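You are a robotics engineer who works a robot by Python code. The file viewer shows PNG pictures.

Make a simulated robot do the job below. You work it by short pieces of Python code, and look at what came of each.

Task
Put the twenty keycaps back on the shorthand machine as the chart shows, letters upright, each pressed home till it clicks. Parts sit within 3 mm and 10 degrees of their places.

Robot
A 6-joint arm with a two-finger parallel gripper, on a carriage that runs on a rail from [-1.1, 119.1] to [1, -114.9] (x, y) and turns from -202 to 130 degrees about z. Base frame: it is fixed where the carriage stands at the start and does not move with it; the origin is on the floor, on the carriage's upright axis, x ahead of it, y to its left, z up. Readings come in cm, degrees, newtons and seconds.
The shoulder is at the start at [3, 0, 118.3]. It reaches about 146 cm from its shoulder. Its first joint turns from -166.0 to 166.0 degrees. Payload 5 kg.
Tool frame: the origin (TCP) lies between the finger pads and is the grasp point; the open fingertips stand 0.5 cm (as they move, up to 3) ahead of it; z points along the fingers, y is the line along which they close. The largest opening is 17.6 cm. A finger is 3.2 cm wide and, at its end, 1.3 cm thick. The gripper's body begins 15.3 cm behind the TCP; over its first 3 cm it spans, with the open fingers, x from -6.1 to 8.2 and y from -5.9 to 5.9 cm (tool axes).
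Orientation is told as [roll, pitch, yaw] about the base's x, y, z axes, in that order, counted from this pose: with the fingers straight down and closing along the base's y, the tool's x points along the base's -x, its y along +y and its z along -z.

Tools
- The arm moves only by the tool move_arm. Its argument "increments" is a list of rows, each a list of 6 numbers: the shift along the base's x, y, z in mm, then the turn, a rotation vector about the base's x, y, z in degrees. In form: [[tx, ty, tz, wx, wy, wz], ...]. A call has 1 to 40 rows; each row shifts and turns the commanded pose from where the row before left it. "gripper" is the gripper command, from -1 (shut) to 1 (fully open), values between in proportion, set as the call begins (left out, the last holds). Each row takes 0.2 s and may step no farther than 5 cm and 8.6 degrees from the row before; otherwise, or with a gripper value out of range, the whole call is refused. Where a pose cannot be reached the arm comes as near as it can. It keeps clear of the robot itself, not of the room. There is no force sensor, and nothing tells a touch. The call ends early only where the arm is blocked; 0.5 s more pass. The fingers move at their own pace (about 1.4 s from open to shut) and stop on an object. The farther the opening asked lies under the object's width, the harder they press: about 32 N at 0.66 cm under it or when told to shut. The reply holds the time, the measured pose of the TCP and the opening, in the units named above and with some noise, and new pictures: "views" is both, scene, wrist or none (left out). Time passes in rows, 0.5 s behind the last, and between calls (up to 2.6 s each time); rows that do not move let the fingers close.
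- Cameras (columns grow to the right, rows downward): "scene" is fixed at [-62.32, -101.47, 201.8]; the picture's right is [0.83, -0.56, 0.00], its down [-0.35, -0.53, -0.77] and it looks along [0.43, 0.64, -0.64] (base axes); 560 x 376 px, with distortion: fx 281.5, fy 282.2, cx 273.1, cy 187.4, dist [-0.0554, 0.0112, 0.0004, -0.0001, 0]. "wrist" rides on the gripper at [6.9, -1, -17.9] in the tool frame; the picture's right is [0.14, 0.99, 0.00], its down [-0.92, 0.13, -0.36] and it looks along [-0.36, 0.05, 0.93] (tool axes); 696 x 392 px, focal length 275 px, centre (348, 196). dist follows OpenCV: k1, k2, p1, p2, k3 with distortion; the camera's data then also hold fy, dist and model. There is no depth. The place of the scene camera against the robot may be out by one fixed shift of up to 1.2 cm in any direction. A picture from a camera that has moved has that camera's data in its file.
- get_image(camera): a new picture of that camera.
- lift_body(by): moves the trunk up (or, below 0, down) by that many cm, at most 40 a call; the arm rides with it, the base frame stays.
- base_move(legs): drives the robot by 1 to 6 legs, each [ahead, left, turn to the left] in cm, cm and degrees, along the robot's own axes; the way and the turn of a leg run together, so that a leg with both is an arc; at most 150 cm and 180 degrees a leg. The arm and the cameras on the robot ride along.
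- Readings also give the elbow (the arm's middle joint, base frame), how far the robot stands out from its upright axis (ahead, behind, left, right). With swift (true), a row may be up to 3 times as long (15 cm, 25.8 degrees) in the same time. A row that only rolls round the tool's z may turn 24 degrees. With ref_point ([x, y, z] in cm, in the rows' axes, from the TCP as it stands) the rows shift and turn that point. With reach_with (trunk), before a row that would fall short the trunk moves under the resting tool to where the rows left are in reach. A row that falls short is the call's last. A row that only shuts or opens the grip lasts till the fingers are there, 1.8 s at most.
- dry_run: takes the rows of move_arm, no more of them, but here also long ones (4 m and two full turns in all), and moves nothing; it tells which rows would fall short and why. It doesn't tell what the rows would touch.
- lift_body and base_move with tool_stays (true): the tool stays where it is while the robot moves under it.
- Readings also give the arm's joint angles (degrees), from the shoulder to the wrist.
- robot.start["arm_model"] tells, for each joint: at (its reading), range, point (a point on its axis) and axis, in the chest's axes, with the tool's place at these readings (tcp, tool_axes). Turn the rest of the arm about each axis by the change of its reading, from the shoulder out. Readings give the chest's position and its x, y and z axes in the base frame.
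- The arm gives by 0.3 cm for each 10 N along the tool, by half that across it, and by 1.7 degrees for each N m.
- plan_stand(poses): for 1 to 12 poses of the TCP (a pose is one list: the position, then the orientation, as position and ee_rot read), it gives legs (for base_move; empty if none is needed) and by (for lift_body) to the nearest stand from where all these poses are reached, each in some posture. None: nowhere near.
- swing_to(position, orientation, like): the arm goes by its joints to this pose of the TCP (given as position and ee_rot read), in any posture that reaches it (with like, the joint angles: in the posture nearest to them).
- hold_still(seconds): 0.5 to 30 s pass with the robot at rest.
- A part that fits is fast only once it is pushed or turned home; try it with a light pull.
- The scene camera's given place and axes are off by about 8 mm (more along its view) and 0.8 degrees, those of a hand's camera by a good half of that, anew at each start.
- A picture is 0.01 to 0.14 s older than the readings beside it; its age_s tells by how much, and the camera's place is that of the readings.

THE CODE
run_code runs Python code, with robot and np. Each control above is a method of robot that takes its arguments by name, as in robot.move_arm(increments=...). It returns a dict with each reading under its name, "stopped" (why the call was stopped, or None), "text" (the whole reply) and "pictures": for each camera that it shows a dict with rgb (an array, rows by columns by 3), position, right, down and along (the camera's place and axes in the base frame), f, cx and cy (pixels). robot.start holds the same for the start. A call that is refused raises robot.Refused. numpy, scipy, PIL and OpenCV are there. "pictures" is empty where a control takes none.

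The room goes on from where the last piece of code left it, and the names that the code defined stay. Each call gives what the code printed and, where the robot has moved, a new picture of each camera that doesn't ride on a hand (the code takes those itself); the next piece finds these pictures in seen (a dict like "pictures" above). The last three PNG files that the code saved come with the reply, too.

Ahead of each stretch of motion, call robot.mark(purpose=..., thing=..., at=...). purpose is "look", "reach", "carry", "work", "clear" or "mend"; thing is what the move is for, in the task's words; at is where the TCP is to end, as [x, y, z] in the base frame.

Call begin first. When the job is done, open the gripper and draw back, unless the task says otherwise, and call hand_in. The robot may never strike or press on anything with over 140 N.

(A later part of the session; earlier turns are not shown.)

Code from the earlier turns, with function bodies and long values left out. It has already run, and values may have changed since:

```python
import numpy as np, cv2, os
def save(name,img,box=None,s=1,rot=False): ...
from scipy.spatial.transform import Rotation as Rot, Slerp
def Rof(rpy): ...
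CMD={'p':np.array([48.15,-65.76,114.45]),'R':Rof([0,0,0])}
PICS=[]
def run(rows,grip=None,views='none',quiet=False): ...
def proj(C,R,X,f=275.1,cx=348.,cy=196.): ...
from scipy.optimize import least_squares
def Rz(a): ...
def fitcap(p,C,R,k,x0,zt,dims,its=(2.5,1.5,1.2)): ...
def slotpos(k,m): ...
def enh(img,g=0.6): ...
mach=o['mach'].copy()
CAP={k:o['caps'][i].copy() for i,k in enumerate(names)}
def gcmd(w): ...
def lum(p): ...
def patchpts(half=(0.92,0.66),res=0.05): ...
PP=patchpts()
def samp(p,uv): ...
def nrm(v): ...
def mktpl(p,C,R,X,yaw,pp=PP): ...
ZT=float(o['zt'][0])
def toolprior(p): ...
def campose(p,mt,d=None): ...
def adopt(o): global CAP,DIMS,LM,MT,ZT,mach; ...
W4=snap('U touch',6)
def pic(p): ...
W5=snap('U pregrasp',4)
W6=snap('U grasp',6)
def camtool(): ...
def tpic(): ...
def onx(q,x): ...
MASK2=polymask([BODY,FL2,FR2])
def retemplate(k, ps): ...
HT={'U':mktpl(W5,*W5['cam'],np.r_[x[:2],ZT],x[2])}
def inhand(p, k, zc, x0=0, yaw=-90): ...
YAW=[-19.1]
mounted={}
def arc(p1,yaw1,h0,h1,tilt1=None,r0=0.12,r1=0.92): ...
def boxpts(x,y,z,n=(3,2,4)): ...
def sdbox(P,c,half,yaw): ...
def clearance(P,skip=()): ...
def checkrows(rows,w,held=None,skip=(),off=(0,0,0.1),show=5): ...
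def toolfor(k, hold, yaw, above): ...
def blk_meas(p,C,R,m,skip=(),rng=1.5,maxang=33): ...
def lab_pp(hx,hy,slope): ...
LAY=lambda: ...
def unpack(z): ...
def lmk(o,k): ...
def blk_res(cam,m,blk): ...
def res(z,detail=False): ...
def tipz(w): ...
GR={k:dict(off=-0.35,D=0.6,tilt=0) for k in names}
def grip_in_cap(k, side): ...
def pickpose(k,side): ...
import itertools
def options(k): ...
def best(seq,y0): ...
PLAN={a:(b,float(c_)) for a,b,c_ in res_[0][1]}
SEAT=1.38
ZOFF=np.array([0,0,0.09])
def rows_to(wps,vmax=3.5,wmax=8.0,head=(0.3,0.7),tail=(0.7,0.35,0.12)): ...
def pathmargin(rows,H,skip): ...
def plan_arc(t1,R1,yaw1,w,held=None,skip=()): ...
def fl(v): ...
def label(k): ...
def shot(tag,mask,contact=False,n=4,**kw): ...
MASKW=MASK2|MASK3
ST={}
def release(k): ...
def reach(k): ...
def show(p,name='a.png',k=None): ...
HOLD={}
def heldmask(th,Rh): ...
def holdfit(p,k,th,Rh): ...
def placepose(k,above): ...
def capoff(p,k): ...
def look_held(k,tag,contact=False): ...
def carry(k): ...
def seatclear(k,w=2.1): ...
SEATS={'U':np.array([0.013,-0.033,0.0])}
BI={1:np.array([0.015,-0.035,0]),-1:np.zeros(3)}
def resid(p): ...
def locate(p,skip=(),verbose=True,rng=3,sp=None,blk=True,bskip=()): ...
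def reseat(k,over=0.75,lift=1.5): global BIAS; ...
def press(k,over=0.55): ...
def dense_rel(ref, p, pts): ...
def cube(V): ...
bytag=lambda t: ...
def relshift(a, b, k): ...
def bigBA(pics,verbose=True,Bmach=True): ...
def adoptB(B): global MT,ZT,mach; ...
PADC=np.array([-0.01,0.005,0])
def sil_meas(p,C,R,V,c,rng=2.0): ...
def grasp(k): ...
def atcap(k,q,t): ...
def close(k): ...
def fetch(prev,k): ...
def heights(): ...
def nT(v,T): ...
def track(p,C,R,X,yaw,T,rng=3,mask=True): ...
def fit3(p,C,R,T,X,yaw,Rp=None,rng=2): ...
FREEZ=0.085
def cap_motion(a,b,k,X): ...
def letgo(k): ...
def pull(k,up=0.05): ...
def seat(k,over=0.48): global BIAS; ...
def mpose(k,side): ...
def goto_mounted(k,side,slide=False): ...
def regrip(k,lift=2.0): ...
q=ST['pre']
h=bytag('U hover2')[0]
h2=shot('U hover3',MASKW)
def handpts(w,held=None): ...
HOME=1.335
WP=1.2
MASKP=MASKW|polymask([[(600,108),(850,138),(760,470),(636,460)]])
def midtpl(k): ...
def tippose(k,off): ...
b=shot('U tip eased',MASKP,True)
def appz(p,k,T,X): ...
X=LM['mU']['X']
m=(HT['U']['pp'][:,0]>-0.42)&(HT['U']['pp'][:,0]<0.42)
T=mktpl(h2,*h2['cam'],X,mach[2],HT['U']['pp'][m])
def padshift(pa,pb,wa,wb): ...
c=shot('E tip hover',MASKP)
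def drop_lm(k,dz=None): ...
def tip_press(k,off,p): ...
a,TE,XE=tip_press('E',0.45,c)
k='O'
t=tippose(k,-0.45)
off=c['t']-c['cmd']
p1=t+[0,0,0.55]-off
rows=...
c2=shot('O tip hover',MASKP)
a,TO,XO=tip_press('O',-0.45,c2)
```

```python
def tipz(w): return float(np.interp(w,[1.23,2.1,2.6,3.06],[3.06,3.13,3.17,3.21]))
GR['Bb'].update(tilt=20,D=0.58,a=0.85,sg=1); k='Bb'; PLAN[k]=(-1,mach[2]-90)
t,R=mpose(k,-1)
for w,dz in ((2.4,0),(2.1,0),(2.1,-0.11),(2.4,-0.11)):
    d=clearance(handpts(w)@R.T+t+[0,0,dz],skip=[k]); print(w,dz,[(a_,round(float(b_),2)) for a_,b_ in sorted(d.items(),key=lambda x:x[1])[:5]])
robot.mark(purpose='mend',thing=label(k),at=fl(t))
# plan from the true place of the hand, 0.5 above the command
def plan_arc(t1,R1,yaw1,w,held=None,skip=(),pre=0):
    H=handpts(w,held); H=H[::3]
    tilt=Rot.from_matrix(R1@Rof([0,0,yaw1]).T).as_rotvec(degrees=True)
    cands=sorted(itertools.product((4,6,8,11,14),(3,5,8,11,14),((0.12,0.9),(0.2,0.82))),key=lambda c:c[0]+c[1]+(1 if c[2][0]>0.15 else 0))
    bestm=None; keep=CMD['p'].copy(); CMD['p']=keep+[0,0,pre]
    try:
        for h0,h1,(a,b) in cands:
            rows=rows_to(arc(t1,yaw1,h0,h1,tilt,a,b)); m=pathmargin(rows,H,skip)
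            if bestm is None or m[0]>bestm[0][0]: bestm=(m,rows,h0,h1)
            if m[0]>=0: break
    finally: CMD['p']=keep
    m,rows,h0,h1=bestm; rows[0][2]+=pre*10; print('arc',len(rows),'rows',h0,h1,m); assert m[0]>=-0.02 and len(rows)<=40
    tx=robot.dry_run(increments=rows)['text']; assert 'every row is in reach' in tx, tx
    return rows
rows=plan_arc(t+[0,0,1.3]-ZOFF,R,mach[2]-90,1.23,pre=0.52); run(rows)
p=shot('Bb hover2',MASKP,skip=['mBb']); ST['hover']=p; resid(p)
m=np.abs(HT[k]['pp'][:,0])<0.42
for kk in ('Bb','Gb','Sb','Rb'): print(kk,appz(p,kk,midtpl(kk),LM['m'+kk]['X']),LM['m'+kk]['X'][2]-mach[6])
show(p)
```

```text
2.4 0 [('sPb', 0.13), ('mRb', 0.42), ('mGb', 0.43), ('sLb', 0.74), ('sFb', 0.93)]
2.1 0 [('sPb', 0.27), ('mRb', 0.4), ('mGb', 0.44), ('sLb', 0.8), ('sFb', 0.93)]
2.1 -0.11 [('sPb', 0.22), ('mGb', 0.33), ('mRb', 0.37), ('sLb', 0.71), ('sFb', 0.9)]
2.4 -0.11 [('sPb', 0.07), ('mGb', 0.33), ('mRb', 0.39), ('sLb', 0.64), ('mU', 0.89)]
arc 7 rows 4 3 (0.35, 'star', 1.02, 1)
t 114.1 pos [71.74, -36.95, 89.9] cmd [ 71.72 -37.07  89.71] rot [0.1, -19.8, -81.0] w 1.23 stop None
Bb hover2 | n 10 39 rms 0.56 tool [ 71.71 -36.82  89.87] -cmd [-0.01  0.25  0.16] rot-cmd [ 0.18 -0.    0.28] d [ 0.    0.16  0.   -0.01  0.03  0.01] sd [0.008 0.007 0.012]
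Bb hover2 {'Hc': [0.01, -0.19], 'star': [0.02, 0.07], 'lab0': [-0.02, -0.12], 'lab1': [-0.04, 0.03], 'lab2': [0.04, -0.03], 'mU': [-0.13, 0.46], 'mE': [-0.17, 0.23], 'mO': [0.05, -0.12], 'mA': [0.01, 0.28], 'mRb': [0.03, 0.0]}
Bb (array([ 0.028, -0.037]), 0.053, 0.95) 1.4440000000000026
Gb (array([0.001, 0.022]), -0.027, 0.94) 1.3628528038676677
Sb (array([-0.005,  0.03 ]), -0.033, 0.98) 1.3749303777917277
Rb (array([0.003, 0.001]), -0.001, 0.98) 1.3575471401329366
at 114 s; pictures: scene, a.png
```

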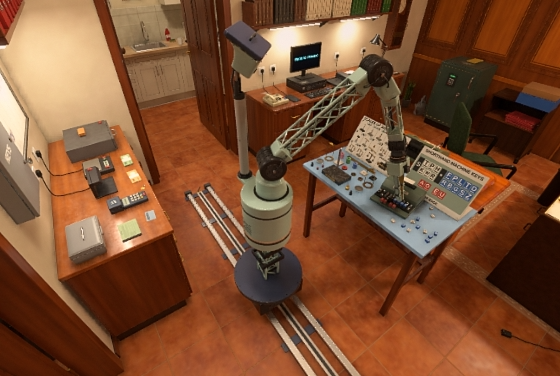

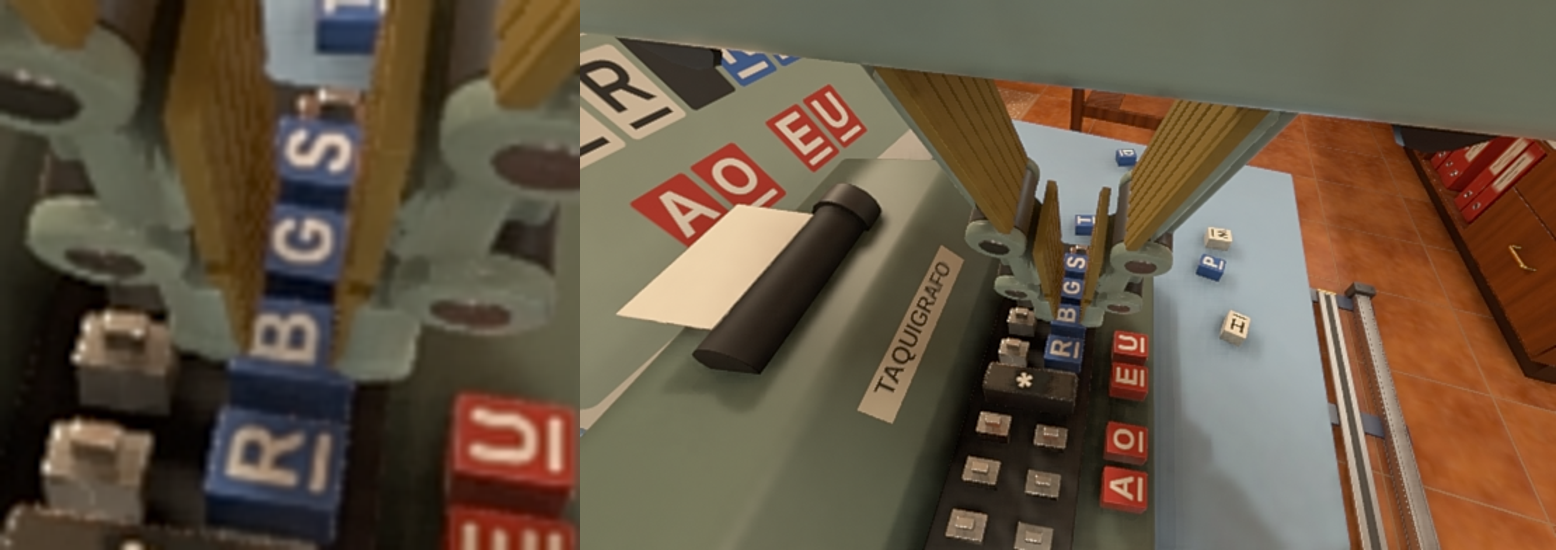

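```python
k='Bb'; LM['mBb']['X']=slotpos(k,mach)+Rz(mach[2])@[0.0,0.005,1.47]
t,R=mpose(k,-1); dp=t-p['t']; dp[2]+=0.03; p1=CMD['p']+dp
rows=[[0,0,0,0,0,0]]+rows_to([(p1-[0,0,dp[2]*0.55],R),(p1,R)],vmax=1.2,head=(0.8,),tail=(0.6,0.25))
assert checkrows(rows,2.42,None,off=p['t']-CMD['p'])>0.08
run(rows,grip=gcmd(2.4))
q=shot('Bb at cap2',MASKW,skip=['mBb'],sp=None) if False else shot('Bb at cap2',MASKW,skip=['mBb'])
e=Rz(-mach[2])@(q['t']-t); print('tool-target',e); ST['pre']=q; show(q)
```

```text
4 rows; nearest [('sPb', (0.1, 3)), ('mBb', (0.15, 2)), ('mRb', (0.46, 3)), ('mGb', (0.48, 3)), ('sLb', (0.78, 3))]
t 115.6 pos [71.75, -37.32, 88.48] cmd [ 71.76 -37.34  88.39] rot [0.1, -19.7, -81.5] w 2.4 stop None
Bb at cap2 | n 11 39 rms 0.58 tool [ 71.71 -37.16  88.5 ] -cmd [-0.05  0.18  0.11] rot-cmd [ 0.18 -0.05 -0.19] d [ 0.01  0.13  0.04 -0.11 -0.06 -0.01] sd [0.006 0.005 0.01 ]
tool-target [-0.053 -0.065 -0.019]
at 116 s; pictures: scene, a.png
```

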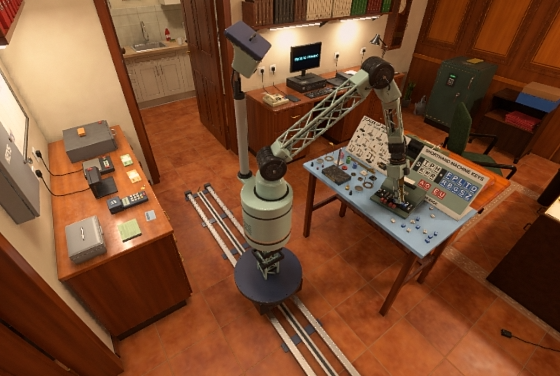

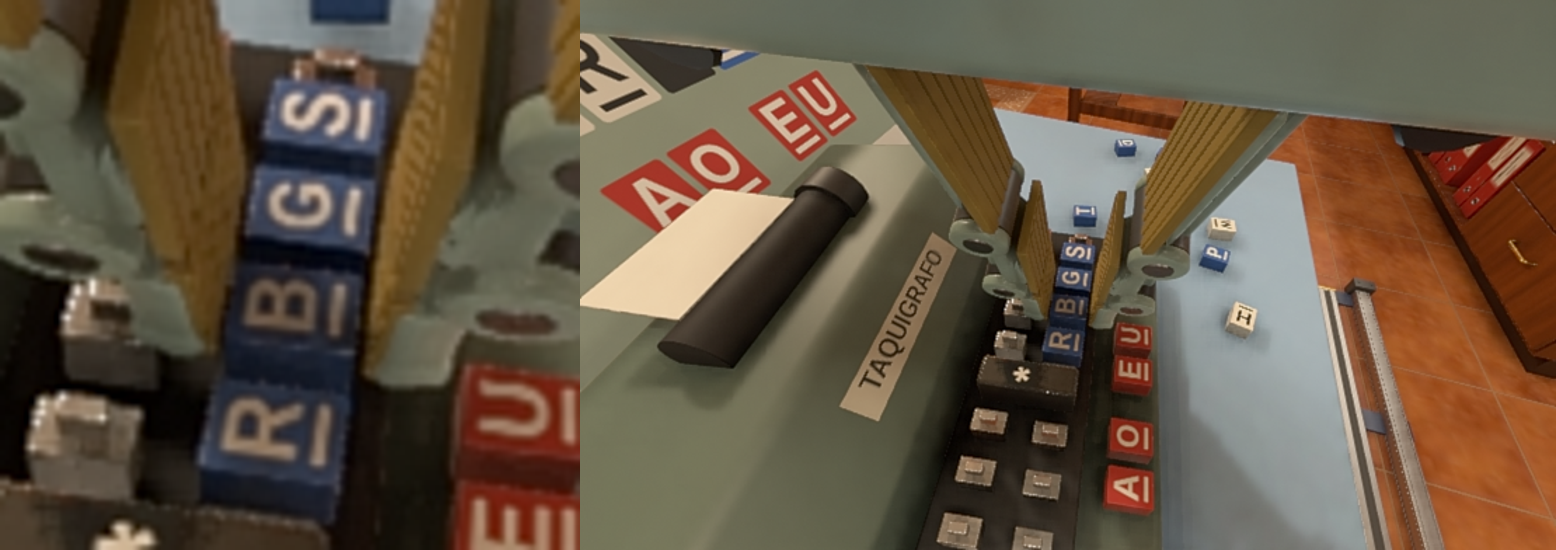

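```python
k='Bb'; X=LM.pop('mBb')['X']; del mounted[k]
for p_ in PICS:
    if 'obs' in p_: p_['obs'].pop('mBb',None)
d=Rz(mach[2])@[0.5,0,0]
r=run([[float(d[0]),float(d[1]),0,0,0,0],[0,0,0,0,0,0]],grip=-1); assert 2.0<r['width']<2.2
Rh=grip_in_cap(k,-1)[1].T; th=q['R'].T@(X-q['t'])
g=shot(k+' held2',MASK2|heldmask(th,Rh),True,bskip=[k]); th=g['R'].T@(X-g['t']); th,ncc=holdfit(g,k,th,Rh); HOLD[k]=(th,Rh); print('  hold',th,capoff(g,k))
free=g['t'][2]-CMD['p'][2]; print('free',free)
robot.mark(purpose='mend',thing=label(k),at=fl(placepose(k,0)[0]))
run([[0,0,-2.5,0,0,0],[0,0,-2.5,0,0,0],[0,0,-1.2,0,0,0],[0,0,0,0,0,0]])
p,e=look_held(k,'pressed',True); print('went down',p['t'][2]-g['t'][2])
keep=FREEZ; FREEZ=free
ok=pull(k,0.055); FREEZ=keep; print(ok)
```

```text
t 116.3 pos [71.85, -37.44, 88.52] cmd [ 71.8  -37.33  88.39] rot [-0.1, -19.7, -81.0] w 2.11 stop None
Bb held2 | n 14 39 rms 0.61 tool [ 71.76 -37.17  88.49] -cmd [-0.04  0.16  0.1 ] rot-cmd [ 0.23 -0.    0.32] d [ 0.    0.19  0.01 -0.02 -0.06  0.05] sd [0.006 0.005 0.01 ]
  in hand shift [ 0.008 -0.051] yaw -0.0 ncc 0.94
  hold [0.606 0.006 2.836] [ 0.009 -0.041  0.09 ]
free 0.10222397880713174
t 117.3 pos [71.79, -37.29, 88.41] cmd [ 71.8  -37.33  87.77] rot [-0.4, -19.2, -81.1] w 2.11 stop None
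Bb pressed | n 13 39 rms 0.63 tool [ 71.76 -37.16  88.35] -cmd [-0.05  0.17  0.58] rot-cmd [0.6  0.42 0.2 ] d [ 0.02  0.07  0.02 -0.12 -0.05  0.1 ] sd [0.006 0.005 0.01 ]
  in hand shift [ 0.003 -0.003] yaw 0.1 ncc 0.93
  cap off its seat [-0.021 -0.004 -0.055]
went down -0.14159435302352108
t 118.4 pos [71.83, -37.36, 88.42] cmd [ 71.8  -37.33  88.3 ] rot [-0.1, -20.1, -81.2] w 2.11 stop None
Bb pulled | n 14 39 rms 0.74 tool [ 71.78 -37.14  88.45] -cmd [-0.03  0.19  0.15] rot-cmd [-0.18  0.02  0.14] d [-0.01  0.17  0.01 -0.04 -0.03  0.11] sd [0.006 0.006 0.01 ]
  in hand shift [ 0.    -0.011] yaw -0.1 ncc 0.94
  cap off its seat [ 0.022 -0.057  0.051]
  rise under the pull 0.100, pull -0.045
False
at 118 s; pictures: scene
```

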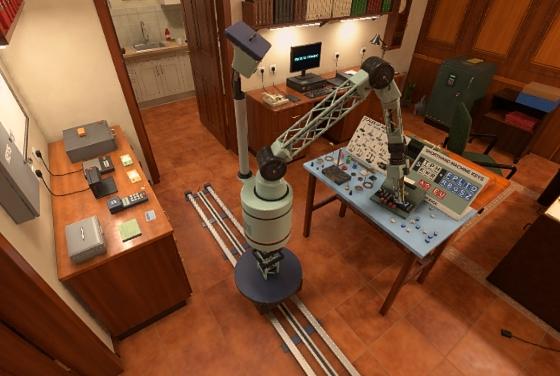

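```python
k='Bb'; th,Rh=HOLD[k]
# depth in the hand from the stop just found
th=th+Rh@[0,0,0.015]; HOLD[k]=(th,Rh)
robot.mark(purpose='mend',thing=label(k),at=fl(placepose(k,0)[0]))
run([[0,0,float(20*a),0,0,0] for a in (0.2,0.4,0.3,0.1)]); p,e=look_held(k,'over'); seatclear(k)
print('free',p['t'][2]-CMD['p'][2])
```

```text
t 119.4 pos [71.73, -37.37, 90.47] cmd [ 71.8  -37.33  90.3 ] rot [0.1, -20.1, -81.2] w 2.11 stop None
Bb over | n 14 39 rms 0.69 tool [ 71.76 -37.13  90.42] -cmd [-0.04  0.2   0.12] rot-cmd [-0.19 -0.09  0.13] d [ 0.01  0.2   0.03 -0.11 -0.02  0.01] sd [0.008 0.006 0.011]
  in hand shift [0.001 0.013] yaw -0.2 ncc 0.93
  cap off its seat [ 0.02  -0.029  2.042]
  room at the seat [('sPb', 0.2), ('mGb', 0.32), ('mRb', 0.41), ('sLb', 0.68)]
free 0.12338822082874401
at 119 s; pictures: scene
```

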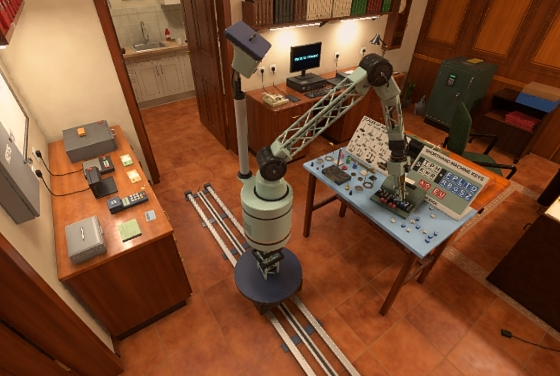

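```python
BIAS=np.array([0.0,-0.012,0]); e=press(k,0.5)
keep=FREEZ; FREEZ=0.11
ok=pull(k,0.045); FREEZ=keep; print(ok)
```

```text
t 120.6 pos [71.74, -37.31, 88.4] cmd [ 71.78 -37.32  87.76] rot [0.2, -20.5, -81.0] w 2.11 stop None
Bb pressed | n 13 39 rms 0.81 tool [ 71.72 -37.09  88.33] -cmd [-0.06  0.23  0.57] rot-cmd [-0.56 -0.26  0.23] d [ 0.01  0.2  -0.01 -0.15 -0.08 -0.05] sd [0.006 0.006 0.01 ]
  in hand shift [-0.001 -0.004] yaw 0.1 ncc 0.94
  cap off its seat [-0.011 -0.016 -0.051]
t 121.6 pos [71.66, -37.32, 88.45] cmd [ 71.78 -37.32  88.26] rot [0.0, -20.1, -81.1] w 2.11 stop None
Bb pulled | n 14 39 rms 0.63 tool [ 71.76 -37.11  88.44] -cmd [-0.02  0.21  0.17] rot-cmd [-0.2  -0.07  0.15] d [ 0.09  0.19 -0.01 -0.1  -0.01  0.01] sd [0.006 0.005 0.01 ]
  in hand shift [ 0.001 -0.009] yaw 0.1 ncc 0.94
  cap off its seat [ 0.017 -0.02   0.056]
  rise under the pull 0.110, pull -0.065
False
at 122 s; pictures: scene
```

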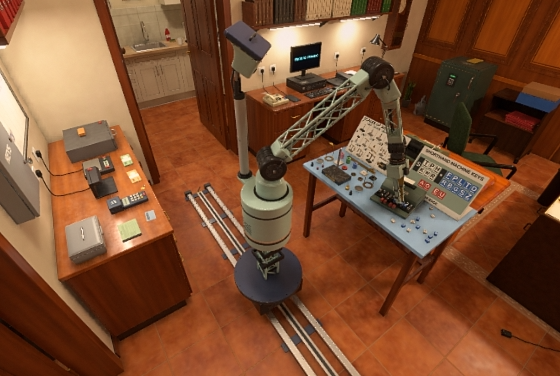

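```python
k='Bb'; p=ST['pulled']; off=np.array([-0.03,0.2,0.11]); R=CMD['R'].copy()
mounted[k]=True
robot.mark(purpose='mend',thing=label(k),at=fl(CMD['p']))
run([[0,0,0,0,0,0],[0,0,5,0,0,0],[0,0,4.5,0,0,0]],grip=gcmd(2.4))
p=shot('Bb let go2',MASKW,bskip=[k]); Xp=slotpos(k,mach)+[0,0,1.47]
Tb_=mktpl(p,*p['cam'],Xp,mach[2],HT[k]['pp'][np.abs(HT[k]['pp'][:,0])<0.42]); print(appz(p,k,HT[k],Xp))
def edgepose(k,R,dy=0.0):
    cs=[R@np.array([x,0,tipz(1.23)]) for x in (1.6,-1.6)]; c=min(cs,key=lambda v:v[2])
    return slotpos(k,mach)+Rz(mach[2])@[0,dy,HOME]-c
t=edgepose(k,R,0.1); print({a_:round(float(b_),2) for a_,b_ in sorted(clearance(handpts(1.23)@R.T+t,skip=[k]).items(),key=lambda x:x[1])[:4]})
d=(t-p['t'])*10; d[2]=(t[2]-off[2]-0.5-CMD['p'][2])*10; print(d, 'low edge above cap now',p['t'][2]-t[2]-0.135)
```

```text
t 122.9 pos [71.72, -37.3, 89.35] cmd [ 71.78 -37.32  89.21] rot [0.1, -20.1, -81.1] w 2.42 stop None
Bb let go2 | n 12 39 rms 0.65 tool [ 71.76 -37.11  89.38] -cmd [-0.03  0.2   0.17] rot-cmd [-0.19 -0.09  0.13] d [ 0.02  0.13  0.03 -0.09 -0.02 -0.04] sd [0.007 0.006 0.01 ]
(array([ 0.011, -0.016]), 0.023, 0.95)
{'mGb': 0.61, 'sPb': 0.72, 'sLb': 1.16, 'mRb': 1.3}
[ 1.15  -7.5   -9.193] low edge above cap now 0.34172490532575295
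at 123 s; pictures: scene
```

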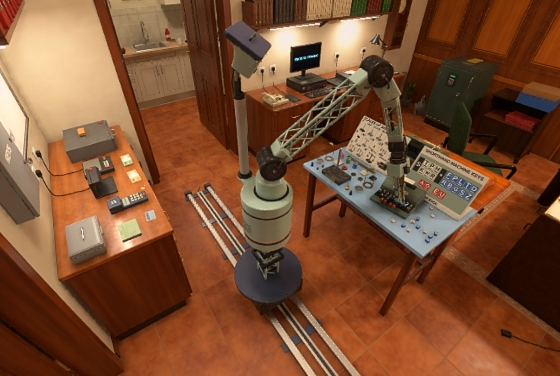

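```python
robot.mark(purpose='mend',thing=label(k),at=fl(t))
rows=[[float(d[0]*0.7),float(d[1]*0.7),0,0,0,0],[float(d[0]*0.3),float(d[1]*0.3),0,0,0,0],[0,0,float(d[2]*0.3),0,0,0],[0,0,float(d[2]*0.35),0,0,0],[0,0,float(d[2]*0.35),0,0,0],[0,0,0,0,0,0]]
run(rows,grip=gcmd(WP))
a=shot('Bb tip pressed',MASKP,True); print('tool-target',a['t']-t,appz(a,k,Tb_,Xp))
robot.mark(purpose='clear',thing=label(k),at=fl(t+[0,0,1.2]))
run([[0,0,6,0,0,0],[0,0,8,0,0,0],[0,0,3,0,0,0]])
b=shot('Bb tip off',MASKP); print(appz(b,k,Tb_,Xp))
for kk in ('Gb','Sb','Rb','U','E','O','A'): print(kk,appz(b,kk,midtpl(kk),LM['m'+kk]['X']),round(LM['m'+kk]['X'][2]-slotpos(kk,mach)[2],3))
show(b)
```

```text
t 124.2 pos [71.86, -37.98, 88.86] cmd [ 71.9  -38.07  88.29] rot [0.1, -20.1, -81.1] w 1.19 stop None
Bb tip pressed | n 12 39 rms 0.60 tool [ 71.9  -37.87  88.88] -cmd [0.01 0.2  0.59] rot-cmd [-0.22 -0.16  0.11] d [ 0.06  0.12  0.03 -0.04 -0.02 -0.06] sd [0.007 0.006 0.01 ]
tool-target [ 0.031 -0.002 -0.02 ] (array([-0.033,  0.103]), -0.15, 0.96)
t 125.2 pos [71.82, -38.06, 90.13] cmd [ 71.9  -38.07  89.99] rot [0.1, -20.1, -81.1] w 1.19 stop None
Bb tip off | n 11 47 rms 0.63 tool [ 71.85 -37.91  90.16] -cmd [-0.05  0.15  0.17] rot-cmd [-0.11 -0.03  0.12] d [ 0.03  0.11  0.04 -0.06  0.03 -0.02] sd [0.008 0.007 0.011]
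(array([-0.03,  0.1 ]), -0.157, 0.98)
Gb (array([0.   , 0.016]), -0.022, 0.96) 1.363
Sb (array([-0.004,  0.027]), -0.032, 0.98) 1.375
Rb (array([ 0.005, -0.001]), 0.002, 0.98) 1.358
U (array([-0.028, -0.047]), 0.083, 0.97) 1.335
E (array([-0.001, -0.023]), 0.049, 0.97) 1.335
O (array([0.007, 0.028]), -0.094, 0.99) 1.335
A (array([-0.01 , -0.018]), 0.096, 0.98) 1.325
at 125 s; pictures: scene, a.png
```

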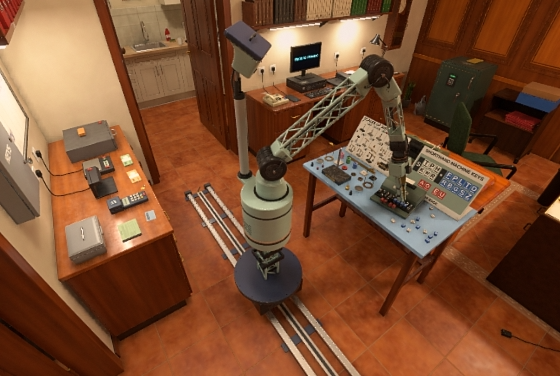

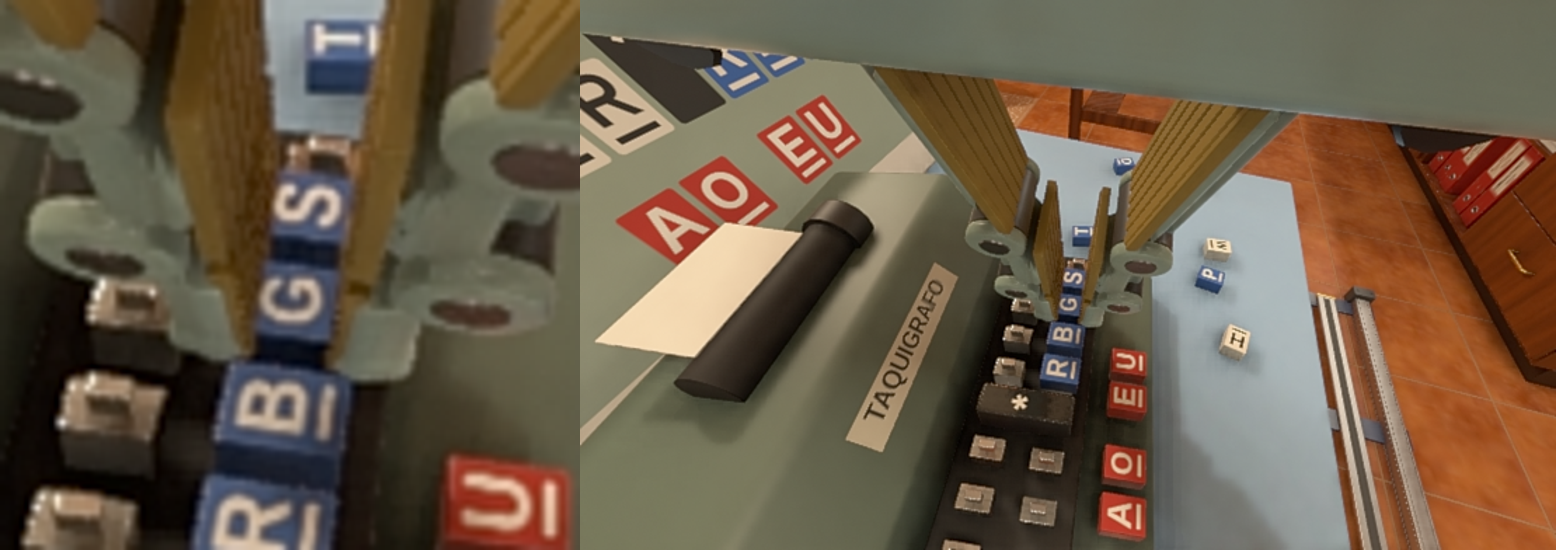

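```python
LM['mBb']={'X':slotpos('Bb',mach)+Rz(mach[2])@[-0.025,0.012,HOME],'yaw':mach[2],'T':HT['Bb']}
def tipz(w): return float(np.interp(w,[1.23,2.1,2.6,3.06],[3.095,3.17,3.205,3.235]))
WOPEN=2.4
for k in ('Zb','Kc','Rc'): GR[k]['D']=0.46; GR[k]['off']=np.sign(GR[k]['off'])*0.42
for k in ('Tc','Hc','Fb','Pb','Lb','Tb','Db'): GR[k]['D']=0.40; GR[k]['off']=np.sign(GR[k]['off'])*0.42
def reach(k,grip=None,pre=0):
    side,yk=PLAN[k]; t,R=pickpose(k,side); t=t-R@PADC
    yk=CAP[k][2]+90*side+360*round((yk-CAP[k][2]-90*side)/360)
    rows=plan_arc(t+[0,0,GR[k]['D']+1.0]-ZOFF,R,yk,WOPEN,pre=pre)
    robot.mark(purpose='reach',thing=label(k),at=fl(t)); run(rows,grip=grip); YAW[0]=yk
    p=shot(k+' hover',MASKW); ST['hover']=p
    x,m,e=fitcap(p,*p['cam'],k,CAP[k],ZT,DIMS,(2,1.3,1.0))
    X,y,ncc=fit3(p,*p['cam'],LM[k]['T'],LM[k]['X'],LM[k]['yaw'])
    print(' outline',None if x is None else x-CAP[k],len(m),round(e,2),'letter',X-LM[k]['X'],round(y-LM[k]['yaw'],2),round(ncc,2))
    ST['x']=x
    d=clearance(handpts(WOPEN)@R.T+t,skip=[k]); print('  room at the cap',[(a,round(float(b),2)) for a,b in sorted(d.items(),key=lambda x:x[1])[:3]])
    return p
k='Zb'; p=reach(k,grip=gcmd(WOPEN)); show(p,k=k); heights()
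```

```text
arc 12 rows 4 3 (1.04, 'cZb', 0.99, 11)
t 128.1 pos [68.08, -63.48, 85.27] cmd [ 68.18 -63.5   85.08] rot [-0.2, 0.0, -100.5] w 2.4 stop None
Zb hover | n 4 0 rms 0.24 tool [ 68.19 -63.41  85.26] -cmd [0.01 0.09 0.19] rot-cmd [ 0.03  0.17 -0.04] d [ 0.08 -0.01  0.04  0.01 -0.01 -0.09] sd [0.01  0.008 0.02 ]
 outline [-0.005 -0.001 -1.016] 10 0.31 letter [-0.008 -0.001  0.   ] -0.05 0.96
  room at the cap [('cLb', 0.21), ('cDb', 0.62), ('table', 0.77)]
mA [-0.012 -0.015  1.376] n 31 spread 25 max res 0.01
mRb [0.004 0.019 1.363] n 26 spread 33 max res 0.01
mGb [-0.025 -0.007  1.331] n 7 spread 50 max res 0.02
at 128 s; pictures: scene, a.png
```

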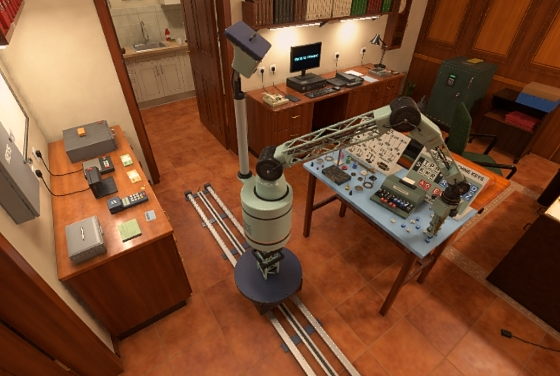

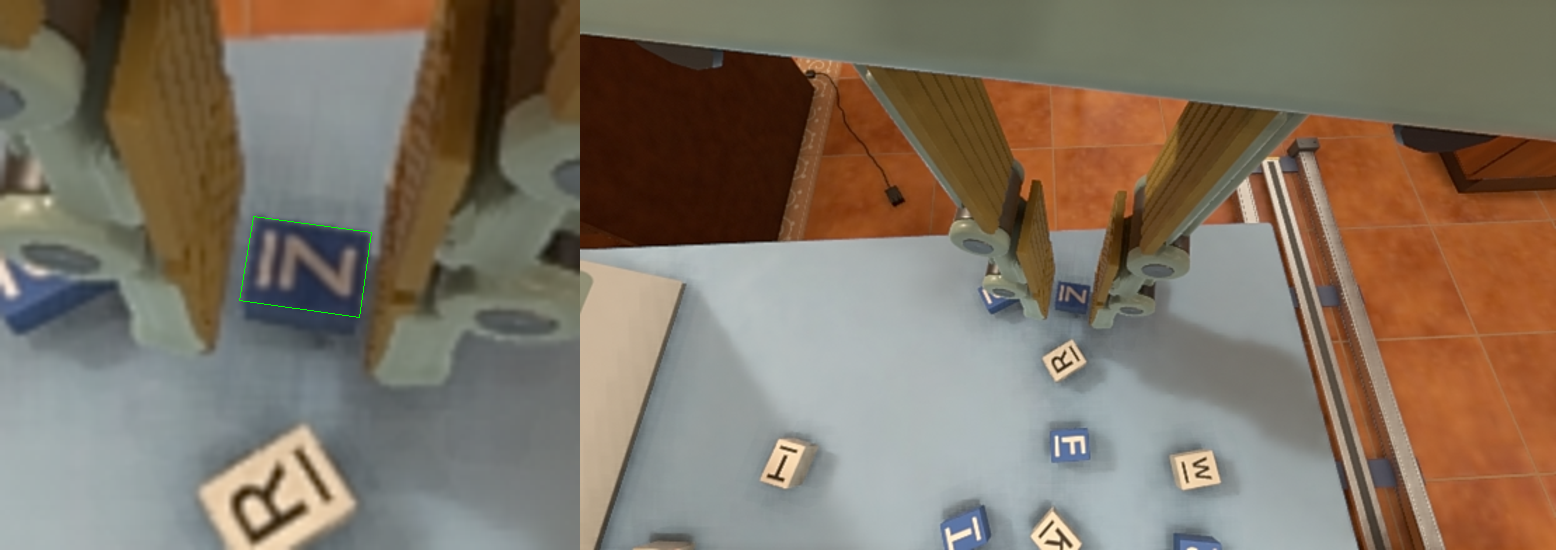

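```python
def grasp(k,zoff=0.09):
    side,_=PLAN[k]; p=ST['hover']; CAP[k]=ST['x'].copy()
    t,R=pickpose(k,side); t=t-R@PADC
    dp=t-p['t']; YAW[0]=CAP[k][2]+90*side+360*round((YAW[0]-CAP[k][2]-90*side)/360)
    dp[2]=t[2]-zoff-CMD['p'][2]
    p1=CMD['p']+dp
    rows=rows_to([(p1-[0,0,dp[2]*0.6],R),(p1,R)],vmax=1.2,head=(0.6,),tail=(0.6,0.2))
    robot.mark(purpose='reach',thing=label(k),at=fl(t)); run(rows,quiet=True)
    q=shot(k+' at cap',MASKW); return atcap(k,q,t)
ez=grasp(k); assert abs(ez)<0.15
close(k); p,e=carry(k); seatclear(k); seatclear(k,2.4); show(p); heights()
```

```text
Zb at cap | n 4 0 rms 0.30 tool [ 68.18 -63.56  83.8 ] -cmd [0.01 0.03 0.18] rot-cmd [ 0.05  0.09 -0.03] d [ 0.03  0.04  0.08  0.02  0.03 -0.03] sd [0.009 0.006 0.02 ]
 outline [ 0.017  0.006 -0.317] 8 0.33  tool-target [-0.004 -0.061  0.093]
t 129.6 pos [68.13, -63.72, 83.71] cmd [ 68.17 -63.59  83.62] rot [0.0, 0.0, -101.5] w 2.16 stop None
  in hand shift [-0.02  -0.002] yaw -0.2 ncc 0.92
  hold [-0.369  0.019  2.8  ] dz on closing -0.003 -cmd [0.011 0.025 0.18 ] n 4 sdz 0.020
arc 29 rows 4 3 (0.29, 'cLb', 1.29, 1)
t 135.8 pos [72.91, -44.49, 89.67] cmd [ 72.91 -44.53  89.59] rot [0.0, 0.0, 98.4] w 2.06 stop None
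Zb over | n 13 0 rms 0.57 tool [ 73.   -44.57  89.69] -cmd [ 0.09 -0.04  0.1 ] rot-cmd [ 0.07  0.07 -0.25] d [ 0.08 -0.05  0.03  0.05  0.05  0.01] sd [0.009 0.012 0.01 ]
  in hand shift [-0.005  0.001] yaw -0.5 ncc 0.88
  cap off its seat [ 0.071 -0.046  1.36 ]
  room at the seat [('sDb', 0.17), ('mSb', 0.22), ('sTb', 0.72), ('plate', 2.26)]
  room at the seat [('sDb', 0.02), ('mSb', 0.25), ('sTb', 0.71), ('plate', 2.24)]
mO [-0.008 -0.04   1.36 ] n 12 spread 60 max res 0.01
mA [-0.012 -0.016  1.37 ] n 32 spread 57 max res 0.01
mRb [0.004 0.016 1.355] n 27 spread 68 max res 0.02
mGb [-0.026 -0.006  1.333] n 8 spread 50 max res 0.02
at 136 s; pictures: scene, a.png
```

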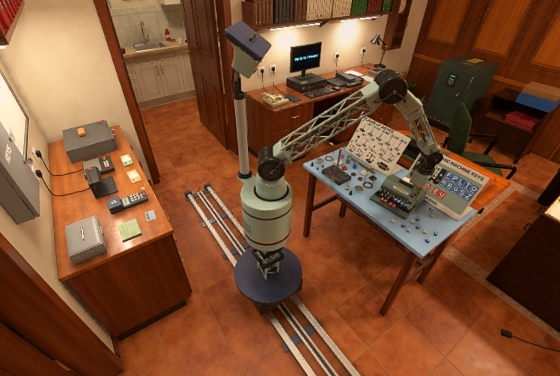

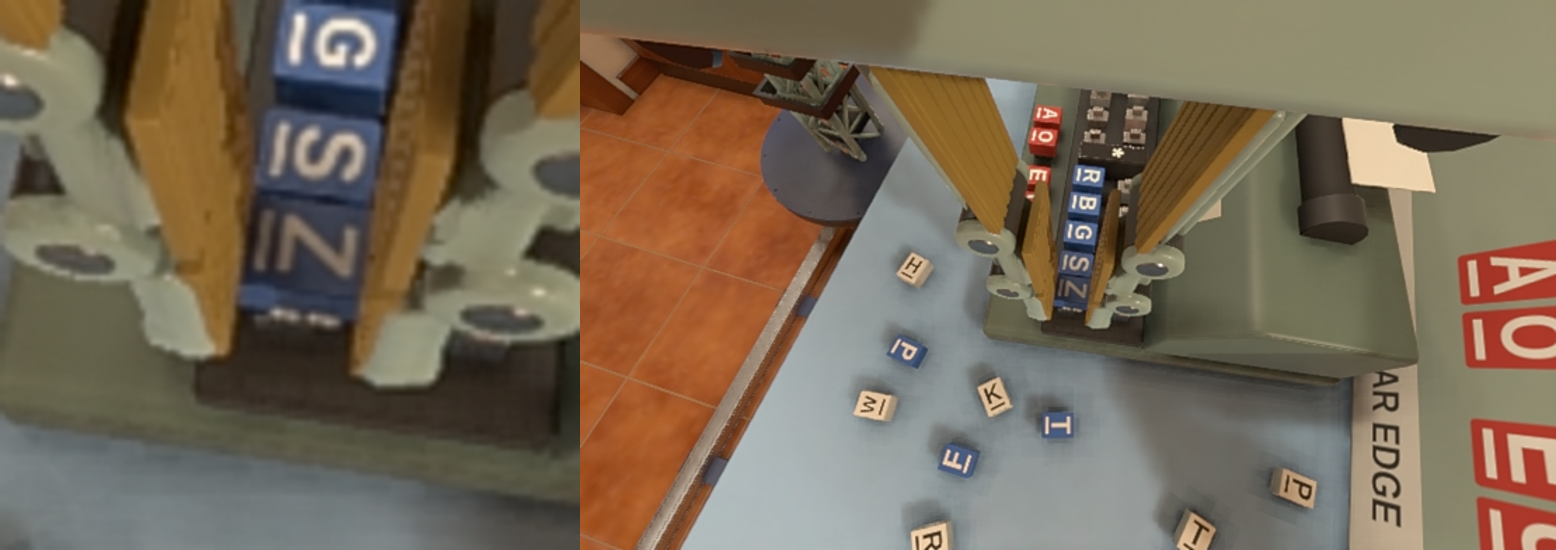

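```python
def pull(k,up=0.045):
    p=ST['pressed']; free=float(np.clip(0.5*ST['free']+0.5*FREEZ,0.06,0.14)); dz=(p['t'][2]-free+up-CMD['p'][2])*10
    run([[0,0,float(dz*a),0,0,0] for a in (0.65,0.35,0,0)])
    q,e=look_held(k,'pulled',True); rise=q['t'][2]-p['t'][2]; print('  rise under the pull %.3f, pull %.3f'%(rise,CMD['p'][2]+free-q['t'][2]))
    ok=rise<0.025 and abs(e[2])<0.08
    if ok:
        th,Rh=HOLD[k]; mounted[k]=True; SEATS[k]=e
        LM['m'+k]={'X':q['t']+q['R']@th,'yaw':mach[2],'T':HT[k]}
    return ok
BI[1]=np.array([0.0,-0.01,0])
ok=seat('Zb') and letgo('Zb'); print(ok)
```

```text
t 137.1 pos [72.89, -44.52, 88.31] cmd [ 72.84 -44.51  87.75] rot [-0.3, -0.2, 98.5] w 2.06 stop None
Zb pressed | n 14 0 rms 0.72 tool [ 72.93 -44.63  88.33] -cmd [ 0.09 -0.12  0.59] rot-cmd [ 0.2  -0.11 -0.26] d [-0.07 -0.11  0.04 -0.03  0.12 -0.02] sd [0.008 0.011 0.01 ]
  in hand shift [-0.     0.002] yaw -0.5 ncc 0.87
  cap off its seat [ 0.006 -0.08   0.009]
t 138.8 pos [72.82, -44.58, 88.5] cmd [ 72.84 -44.51  88.29] rot [0.0, -0.1, 98.5] w 2.06 stop None
Zb pulled | n 13 0 rms 0.71 tool [ 72.95 -44.63  88.47] -cmd [ 0.11 -0.12  0.18] rot-cmd [ 0.11  0.1  -0.27] d [-0.01 -0.02  0.03  0.03 -0.   -0.06] sd [0.008 0.011 0.01 ]
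  in hand shift [ 0.001 -0.001] yaw -0.4 ncc 0.87
  cap off its seat [ 0.01  -0.085  0.146]
  rise under the pull 0.137, pull -0.092
NOT SEATED Zb
False
at 139 s; pictures: scene
```

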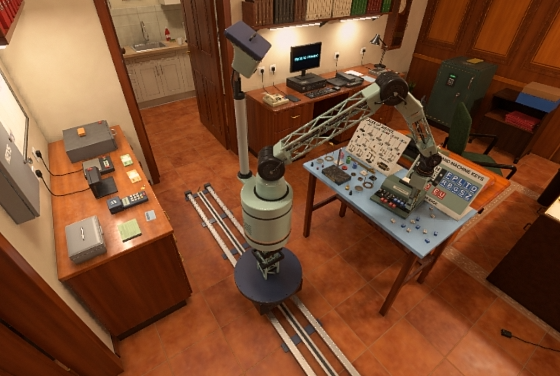

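```python
k='Zb'
a,b=ST['over'],ST['pulled']; rel=((b['t']-b['cmd'])-(a['t']-a['cmd'])); rel[2]=0; print(rel)
robot.mark(purpose='mend',thing=label(k),at=fl(placepose(k,0)[0]))
run([[float(rel[0]*10),float(rel[1]*10),3,0,0,0],[0,0,5,0,0,0],[0,0,1,0,0,0]]); p,e=look_held(k,'over')
BIAS=np.array([0.008,-0.083,0]); e=press(k,0.48); ok=pull(k); print(ok)
```

```text
[ 0.022 -0.076  0.   ]
t 139.6 pos [72.86, -44.49, 89.4] cmd [ 72.86 -44.58  89.19] rot [-0.1, 0.0, 98.5] w 2.06 stop None
Zb over | n 13 0 rms 0.60 tool [ 72.93 -44.62  89.33] -cmd [ 0.06 -0.03  0.14] rot-cmd [ 0.01  0.02 -0.28] d [ 0.02 -0.05 -0.02  0.05  0.08 -0.07] sd [0.009 0.011 0.01 ]
  in hand shift [-0.001  0.001] yaw -0.5 ncc 0.88
  cap off its seat [-0.006 -0.08   1.001]
t 140.8 pos [72.89, -44.5, 88.22] cmd [ 72.88 -44.59  87.71] rot [-0.1, -0.1, 98.5] w 2.06 stop None
Zb pressed | n 13 0 rms 0.72 tool [ 72.94 -44.63  88.33] -cmd [ 0.06 -0.04  0.63] rot-cmd [ 0.15 -0.02 -0.26] d [-0.   -0.08  0.04 -0.   -0.09 -0.04] sd [0.008 0.011 0.01 ]
  in hand shift [0. 0.] yaw -0.5 ncc 0.87
  cap off its seat [ 0.01  -0.082  0.008]
t 141.7 pos [72.89, -44.49, 88.23] cmd [ 72.88 -44.59  88.27] rot [-0.1, -0.1, 98.5] w 2.06 stop None
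Zb pulled | n 13 0 rms 0.73 tool [ 72.94 -44.62  88.33] -cmd [ 0.07 -0.04  0.07] rot-cmd [ 0.13  0.02 -0.27] d [-0.   -0.09  0.03  0.02 -0.05 -0.04] sd [0.008 0.011 0.01 ]
  in hand shift [0. 0.] yaw -0.5 ncc 0.87
  cap off its seat [ 0.009 -0.08   0.009]
  rise under the pull 0.000, pull 0.045
True
at 142 s; pictures: scene
```

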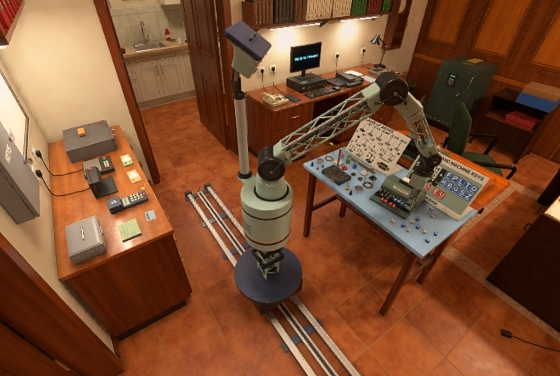

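```python
def pull(k,up=0.045):
    p=ST['pressed']; a=ST['over']; free=float(np.clip(0.5*ST['free']+0.5*FREEZ,0.06,0.14)); dz=(p['t'][2]-free+up-CMD['p'][2])*10
    rel=Rz(mach[2])@np.r_[(ST['e']-BIAS)[:2],0]*10; print('  side relief mm',rel[:2])
    rows=[[float(rel[0]),float(rel[1]),0,0,0,0]] if np.linalg.norm(rel)>0.2 else []
    run(rows+[[0,0,float(dz*a),0,0,0] for a in (0.6,0.4,0,0)])
    q,e=look_held(k,'pulled',True); rise=q['t'][2]-p['t'][2]; print('  rise under the pull %.3f, pull %.3f'%(rise,CMD['p'][2]+free-q['t'][2]))
    ok=rise<0.025 and abs(e[2])<0.08
    if ok:
        th,Rh=HOLD[k]; mounted[k]=True; SEATS[k]=e
        LM['m'+k]={'X':q['t']+q['R']@th,'yaw':mach[2],'T':HT[k]}
    return ok
def fetch(k,**kw):
    p=reach(k,**kw)
    assert ST['x'] is not None and np.abs(ST['x']-CAP[k])[:2].max()<0.25 and abs(ST['x'][2]-CAP[k][2])<8
    ez=grasp(k); assert abs(ez)<0.15
    close(k); p,e=carry(k); seatclear(k); seatclear(k,2.4); show(p)
if letgo('Zb'): fetch('Kc'); heights()
```

```text
t 143.3 pos [72.94, -44.56, 88.45] cmd [ 72.88 -44.59  88.27] rot [0.0, -0.1, 98.8] w 2.39 stop None
  after release Zb 13 apparent move [0.001 0.034] = rise 0.099 hand [0.056 0.007 0.187] ncc 0.91
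at 143 s; pictures: scene
```

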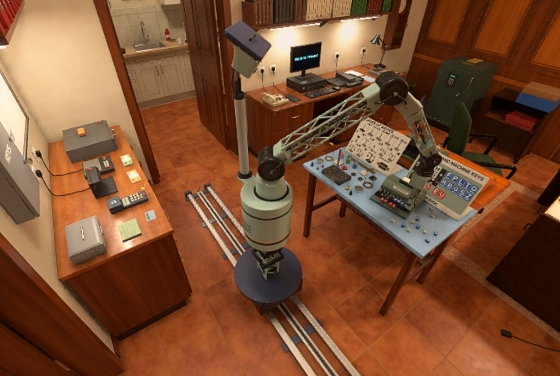

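```python
MID=np.abs(PP[:,0])<0.42
def tip_finish(k,off,lift=0.0,over=0.48,tilted=False,purpose='work'):
    # the cap rests on its stem and the open tips are above it (after 'lift')
    R=CMD['R'].copy(); p=ST['letgo']; fz=0.12 if tilted else 0.10
    t=edgepose(k,R,off) if tilted else slotpos(k,mach)+Rz(mach[2])@[0,off,HOME+tipz(1.23)]
    d=(t-p['t'])*10; dz=(t[2]-fz-over-CMD['p'][2])*10
    cl=clearance(handpts(1.23)@R.T+t,skip=[k]); print('  room pressing',[(a_,round(float(b_),2)) for a_,b_ in sorted(cl.items(),key=lambda x:x[1])[:3]],'shift mm',d[:2]); assert min(cl.values())>0.08
    robot.mark(purpose=purpose,thing=label(k),at=fl(t))
    rows=[[0,0,0,0,0,0]] if np.hypot(*d[:2])<3 else [[float(d[0]*0.6),float(d[1]*0.6),0,0,0,0],[0,0,0,0,0,0]]
    f=1.0 if len(rows)==1 else 0.4
    rows+=[[float(d[0]*f),float(d[1]*f),float(dz*0.2),0,0,0],[0,0,float(dz*0.4),0,0,0],[0,0,float(dz*0.4),0,0,0],[0,0,0,0,0,0]]
    run(rows,grip=gcmd(WP))
    a=shot(k+' tip pressed',MASKP,True,bskip=[k]); X=slotpos(k,mach)+[0,0,HOME]
    T=mktpl(a,*a['cam'],X,mach[2],PP[MID]); print('  tips over home level %.3f'%(a['t'][2]-t[2]))
    robot.mark(purpose='clear',thing=label(k),at=fl(t+[0,0,0.9]))
    run([[0,0,6,0,0,0],[0,0,6,0,0,0],[0,0,2,0,0,0]])
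    b=shot(k+' tip off',MASKP,bskip=[k]); v,rise,ncc=appz(b,k,T,X); v2,_,ncc2=appz(b,k,midtpl(k),X)
    print('  after lifting: apparent rise',rise,ncc,'| letter off centre',v2,ncc2); ST['tipoff']=b
    ok=rise<0.06 and a['t'][2]-t[2]<0.06
    mounted[k]=True
    if ok: LM['m'+k]={'X':X+Rz(mach[2])@np.r_[v2,0],'yaw':mach[2],'T':HT[k]}
    print('HOME' if ok else 'CHECK',k); return ok
k='Zb'; del LM['mZb']
robot.mark(purpose='clear',thing=label(k),at=fl(CMD['p']+[0,0,0.8]))
run([[0,0,5,0,0,0],[0,0,3,0,0,0]]); ST['letgo']=shot('Zb above',MASKW,bskip=[k])
print('tips over the cap',ST['letgo']['t'][2]-tipz(2.4)-(mach[6]+1.47))
ok=tip_finish('Zb',-0.45,purpose='mend')
```

```text
t 144.1 pos [72.89, -44.52, 89.21] cmd [ 72.88 -44.59  89.07] rot [0.0, -0.1, 98.8] w 2.39 stop None
Zb above | n 13 0 rms 0.60 tool [ 72.96 -44.64  89.25] -cmd [ 0.08 -0.05  0.18] rot-cmd [ 0.11 -0.01  0.08] d [ 0.04 -0.05  0.02  0.   -0.08 -0.11] sd [0.009 0.011 0.01 ]
tips over the cap 0.44110126951383677
  room pressing [('mSb', 0.31), ('sDb', 0.72), ('sTb', 1.06)] shift mm [-0.479  0.205]
t 145.4 pos [72.88, -44.54, 88.49] cmd [ 72.83 -44.56  88.  ] rot [0.0, -0.1, 98.8] w 1.21 stop None
Zb tip pressed | n 7 0 rms 0.23 tool [ 72.91 -44.61  88.58] -cmd [ 0.08 -0.04  0.58] rot-cmd [ 0.12 -0.02  0.08] d [ 0.01 -0.03  0.01  0.02 -0.08 -0.  ] sd [0.014 0.014 0.014]
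  tips over home level -0.001
t 146.4 pos [72.82, -44.56, 89.57] cmd [ 72.83 -44.56  89.4 ] rot [0.0, -0.1, 98.8] w 1.21 stop None
Zb tip off | n 7 0 rms 0.31 tool [ 72.88 -44.6   89.59] -cmd [ 0.05 -0.04  0.2 ] rot-cmd [ 0.08 -0.04  0.08] d [ 0.04 -0.04  0.06  0.   -0.06 -0.07] sd [0.014 0.013 0.014]
  after lifting: apparent rise 0.006 0.98 | letter off centre [ 0.002 -0.063] 0.96
HOME Zb
at 146 s; pictures: scene
```

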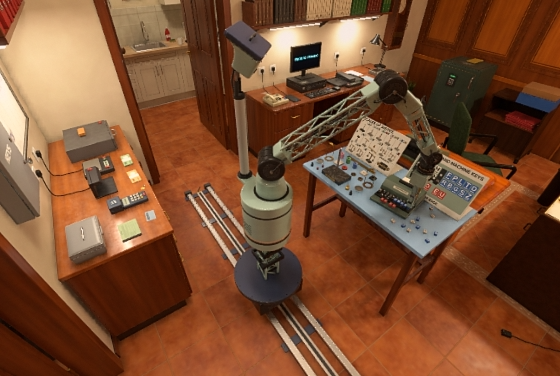

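```python
from scipy.special import erf
def barfit(p,cam,X,yaw,dark=False,show_=False):
    pp=patchpts((0.26,0.72),0.04)+[-0.68,0,0]; v=samp(p,proj(*cam,pp@Rz(yaw).T+X))
    def f(q):
        x=pp[:,0]-q[0]-q[2]*pp[:,1]; y=pp[:,1]-q[1]; s=q[5]
        m=(erf((x+q[3])/s)-erf((x-q[3])/s))*(erf((y+q[4])/s)-erf((y-q[4])/s))
        A=np.c_[m,m*pp[:,1],np.ones(len(m)),pp[:,0],pp[:,1]]; return A@np.linalg.lstsq(A,v,rcond=None)[0]-v
    s=least_squares(lambda q:np.r_[f(q),(q[3]-0.07)*300,(q[5]-0.07)*300],[-0.7,0,0,0.07,0.5,0.07]); return s.x,np.sqrt(np.mean(s.fun**2))/np.std(v)
for k in ['U','E','O','A','Rb','Bb','Gb','Sb','Zb']:
    p=W5 if k=='U' else bytag(k+(' at cap' if k in 'EOA' else ' hover'))[0]
    X,y,n=fit3(p,*p['cam'],HT[k],np.r_[CAP[k][:2],ZT],CAP[k][2])
    q,e=barfit(p,p['cam'],X,y); print(k,'bar x,y %.3f %.3f'%tuple(q[:2]),'turn %.1f'%np.degrees(q[2]),'half len %.3f'%q[4],'err %.2f'%e,'| seat',SEATS.get(k))
```

```text
U bar x,y -0.700 0.010 turn -0.7 half len 0.515 err 0.14 | seat [ 0.013 -0.033  0.   ]
E bar x,y -0.703 0.005 turn -1.0 half len 0.508 err 0.22 | seat [ 0.016 -0.037  0.001]
O bar x,y -0.685 -0.011 turn 0.0 half len 0.515 err 0.17 | seat [ 0.01  -0.001 -0.036]
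A bar x,y -0.682 -0.013 turn 0.0 half len 0.534 err 0.16 | seat [ 0.003 -0.003 -0.011]
Rb bar x,y -0.695 -0.019 turn 0.2 half len 0.519 err 0.18 | seat [ 0.003  0.022 -0.022]
Bb bar x,y -0.676 -0.021 turn 1.0 half len 0.522 err 0.15 | seat [-0.016  0.004 -0.04 ]
Gb bar x,y -0.666 -0.040 turn -0.7 half len 0.521 err 0.16 | seat [-0.024 -0.001 -0.017]
Sb bar x,y -0.687 -0.029 turn -0.4 half len 0.526 err 0.17 | seat [ 0.002  0.004 -0.005]
Zb bar x,y -0.711 0.032 turn -1.1 half len 0.514 err 0.30 | seat [ 0.009 -0.08   0.009]
at 146 s; pictures: none, as the robot has not moved
```

```python
BIAS=np.array([0.0,-0.022,0]); REST=1.47-SEAT; WREL=2.46; WOPEN=2.46
def barcentre(p,k,x):
    for it in range(2):
        q,e=barfit(p,p['cam'],np.r_[x[:2],ZT],x[2])
        if e>0.45 or abs(q[0]+0.69)>0.12 or abs(q[1])>0.12 or abs(q[4]-0.52)>0.05: print('  bar fit doubtful',q,e); return x
        x=np.r_[x[:2]+(Rz(x[2])@[q[0]+0.69,q[1],0])[:2],x[2]+(-np.degrees(q[2])*0.5 if it==0 else 0)]
    return x
def atcap(k,q,t):
    print('  tool-target',q['t']-t); p=ST['hover']; HT[k]=mktpl(p,*p['cam'],np.r_[CAP[k][:2],ZT],CAP[k][2])
    ST['pre']=q; return q['t'][2]-t[2]
def fetch(k,**kw):
    p=reach(k,grip=gcmd(WOPEN),**kw); x=ST['x']
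    assert x is not None and np.abs(x-CAP[k])[:2].max()<0.25 and abs(x[2]-CAP[k][2])<8
    ST['x']=barcentre(p,k,x); print('  bar against outline',ST['x']-x)
    ez=grasp(k); assert abs(ez)<0.17
    close(k); p,e=carry(k); seatclear(k); seatclear(k,WREL); show(p)
def insert(k):
    e=ST['e']; p=ST['over']
    d=Rz(mach[2])@np.r_[(BIAS-e)[:2],0]*10; tot=(e[2]-REST+0.05)*10
    first=max(0.5,(e[2]-0.95)*10); rest=tot-first
    rows=[[float(d[0]),float(d[1]),float(-first),0,0,0]]+[[0,0,float(-rest*a),0,0,0] for a in (0.25,0.4,0.35)]
    robot.mark(purpose='carry',thing=label(k),at=fl(placepose(k,REST)[0])); run(rows)
    p,e=look_held(k,'set',True); return e
def put(k,off,tilted=False):
    e=insert(k); assert e[2]<REST+0.15, 'not on the blade'
    up=GR[k]['D']+0.3
    robot.mark(purpose='clear',thing=label(k),at=fl(CMD['p']+[0,0,up]))
    run([[0,0,0,0,0,0],[0,0,up*6.5,0,0,0],[0,0,up*3.5,0,0,0]],grip=gcmd(WREL))
    p=shot(k+' above',MASKW,bskip=[k]); ST['letgo']=p
    v,rise,ncc=appz(p,k,HT[k],slotpos(k,mach)+[0,0,1.47]); print('  resting cap',v,ncc); assert ncc>0.75 and np.abs(v).max()<0.15
    return tip_finish(k,off,tilted=tilted)
fetch('Kc'); heights()
```

```text
arc 11 rows 4 3 (0.97, 'base', 0.92, 10)
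t 148.9 pos [69.77, -50.83, 85.24] cmd [ 69.82 -50.78  85.08] rot [0.2, 0.0, 41.3] w 2.47 stop None
Kc hover | n 9 0 rms 0.35 tool [ 69.78 -50.85  85.27] -cmd [-0.04 -0.06  0.19] rot-cmd [ 0.1   0.15 -0.03] d [-0.02 -0.02  0.03 -0.08  0.03 -0.08] sd [0.006 0.006 0.008]
 outline [-0.03  -0.029  1.632] 10 0.13 letter [ 0.003 -0.005  0.   ] 0.44 0.94
  room at the cap [('base', 0.21), ('cTb', 0.29), ('table', 0.76)]
  bar against outline [ 0.017 -0.     0.718]
Kc at cap | n 8 0 rms 0.31 tool [ 69.86 -50.78  83.88] -cmd [ 0.02 -0.05  0.26] rot-cmd [ 0.11  0.2  -0.18] d [ 0.06 -0.07  0.07 -0.01 -0.03 -0.1 ] sd [0.005 0.006 0.009]
  tool-target [0.062 0.018 0.174]
Traceback (most recent call last):
  File "code76", line 33, in <module>
    fetch('Kc'); heights()
    ~~~~~^^^^^^
  File "code76", line 16, in fetch
    ez=grasp(k); assert abs(ez)<0.17
                        ^^^^^^^^^^^^
AssertionError
at 150 s; pictures: scene
```

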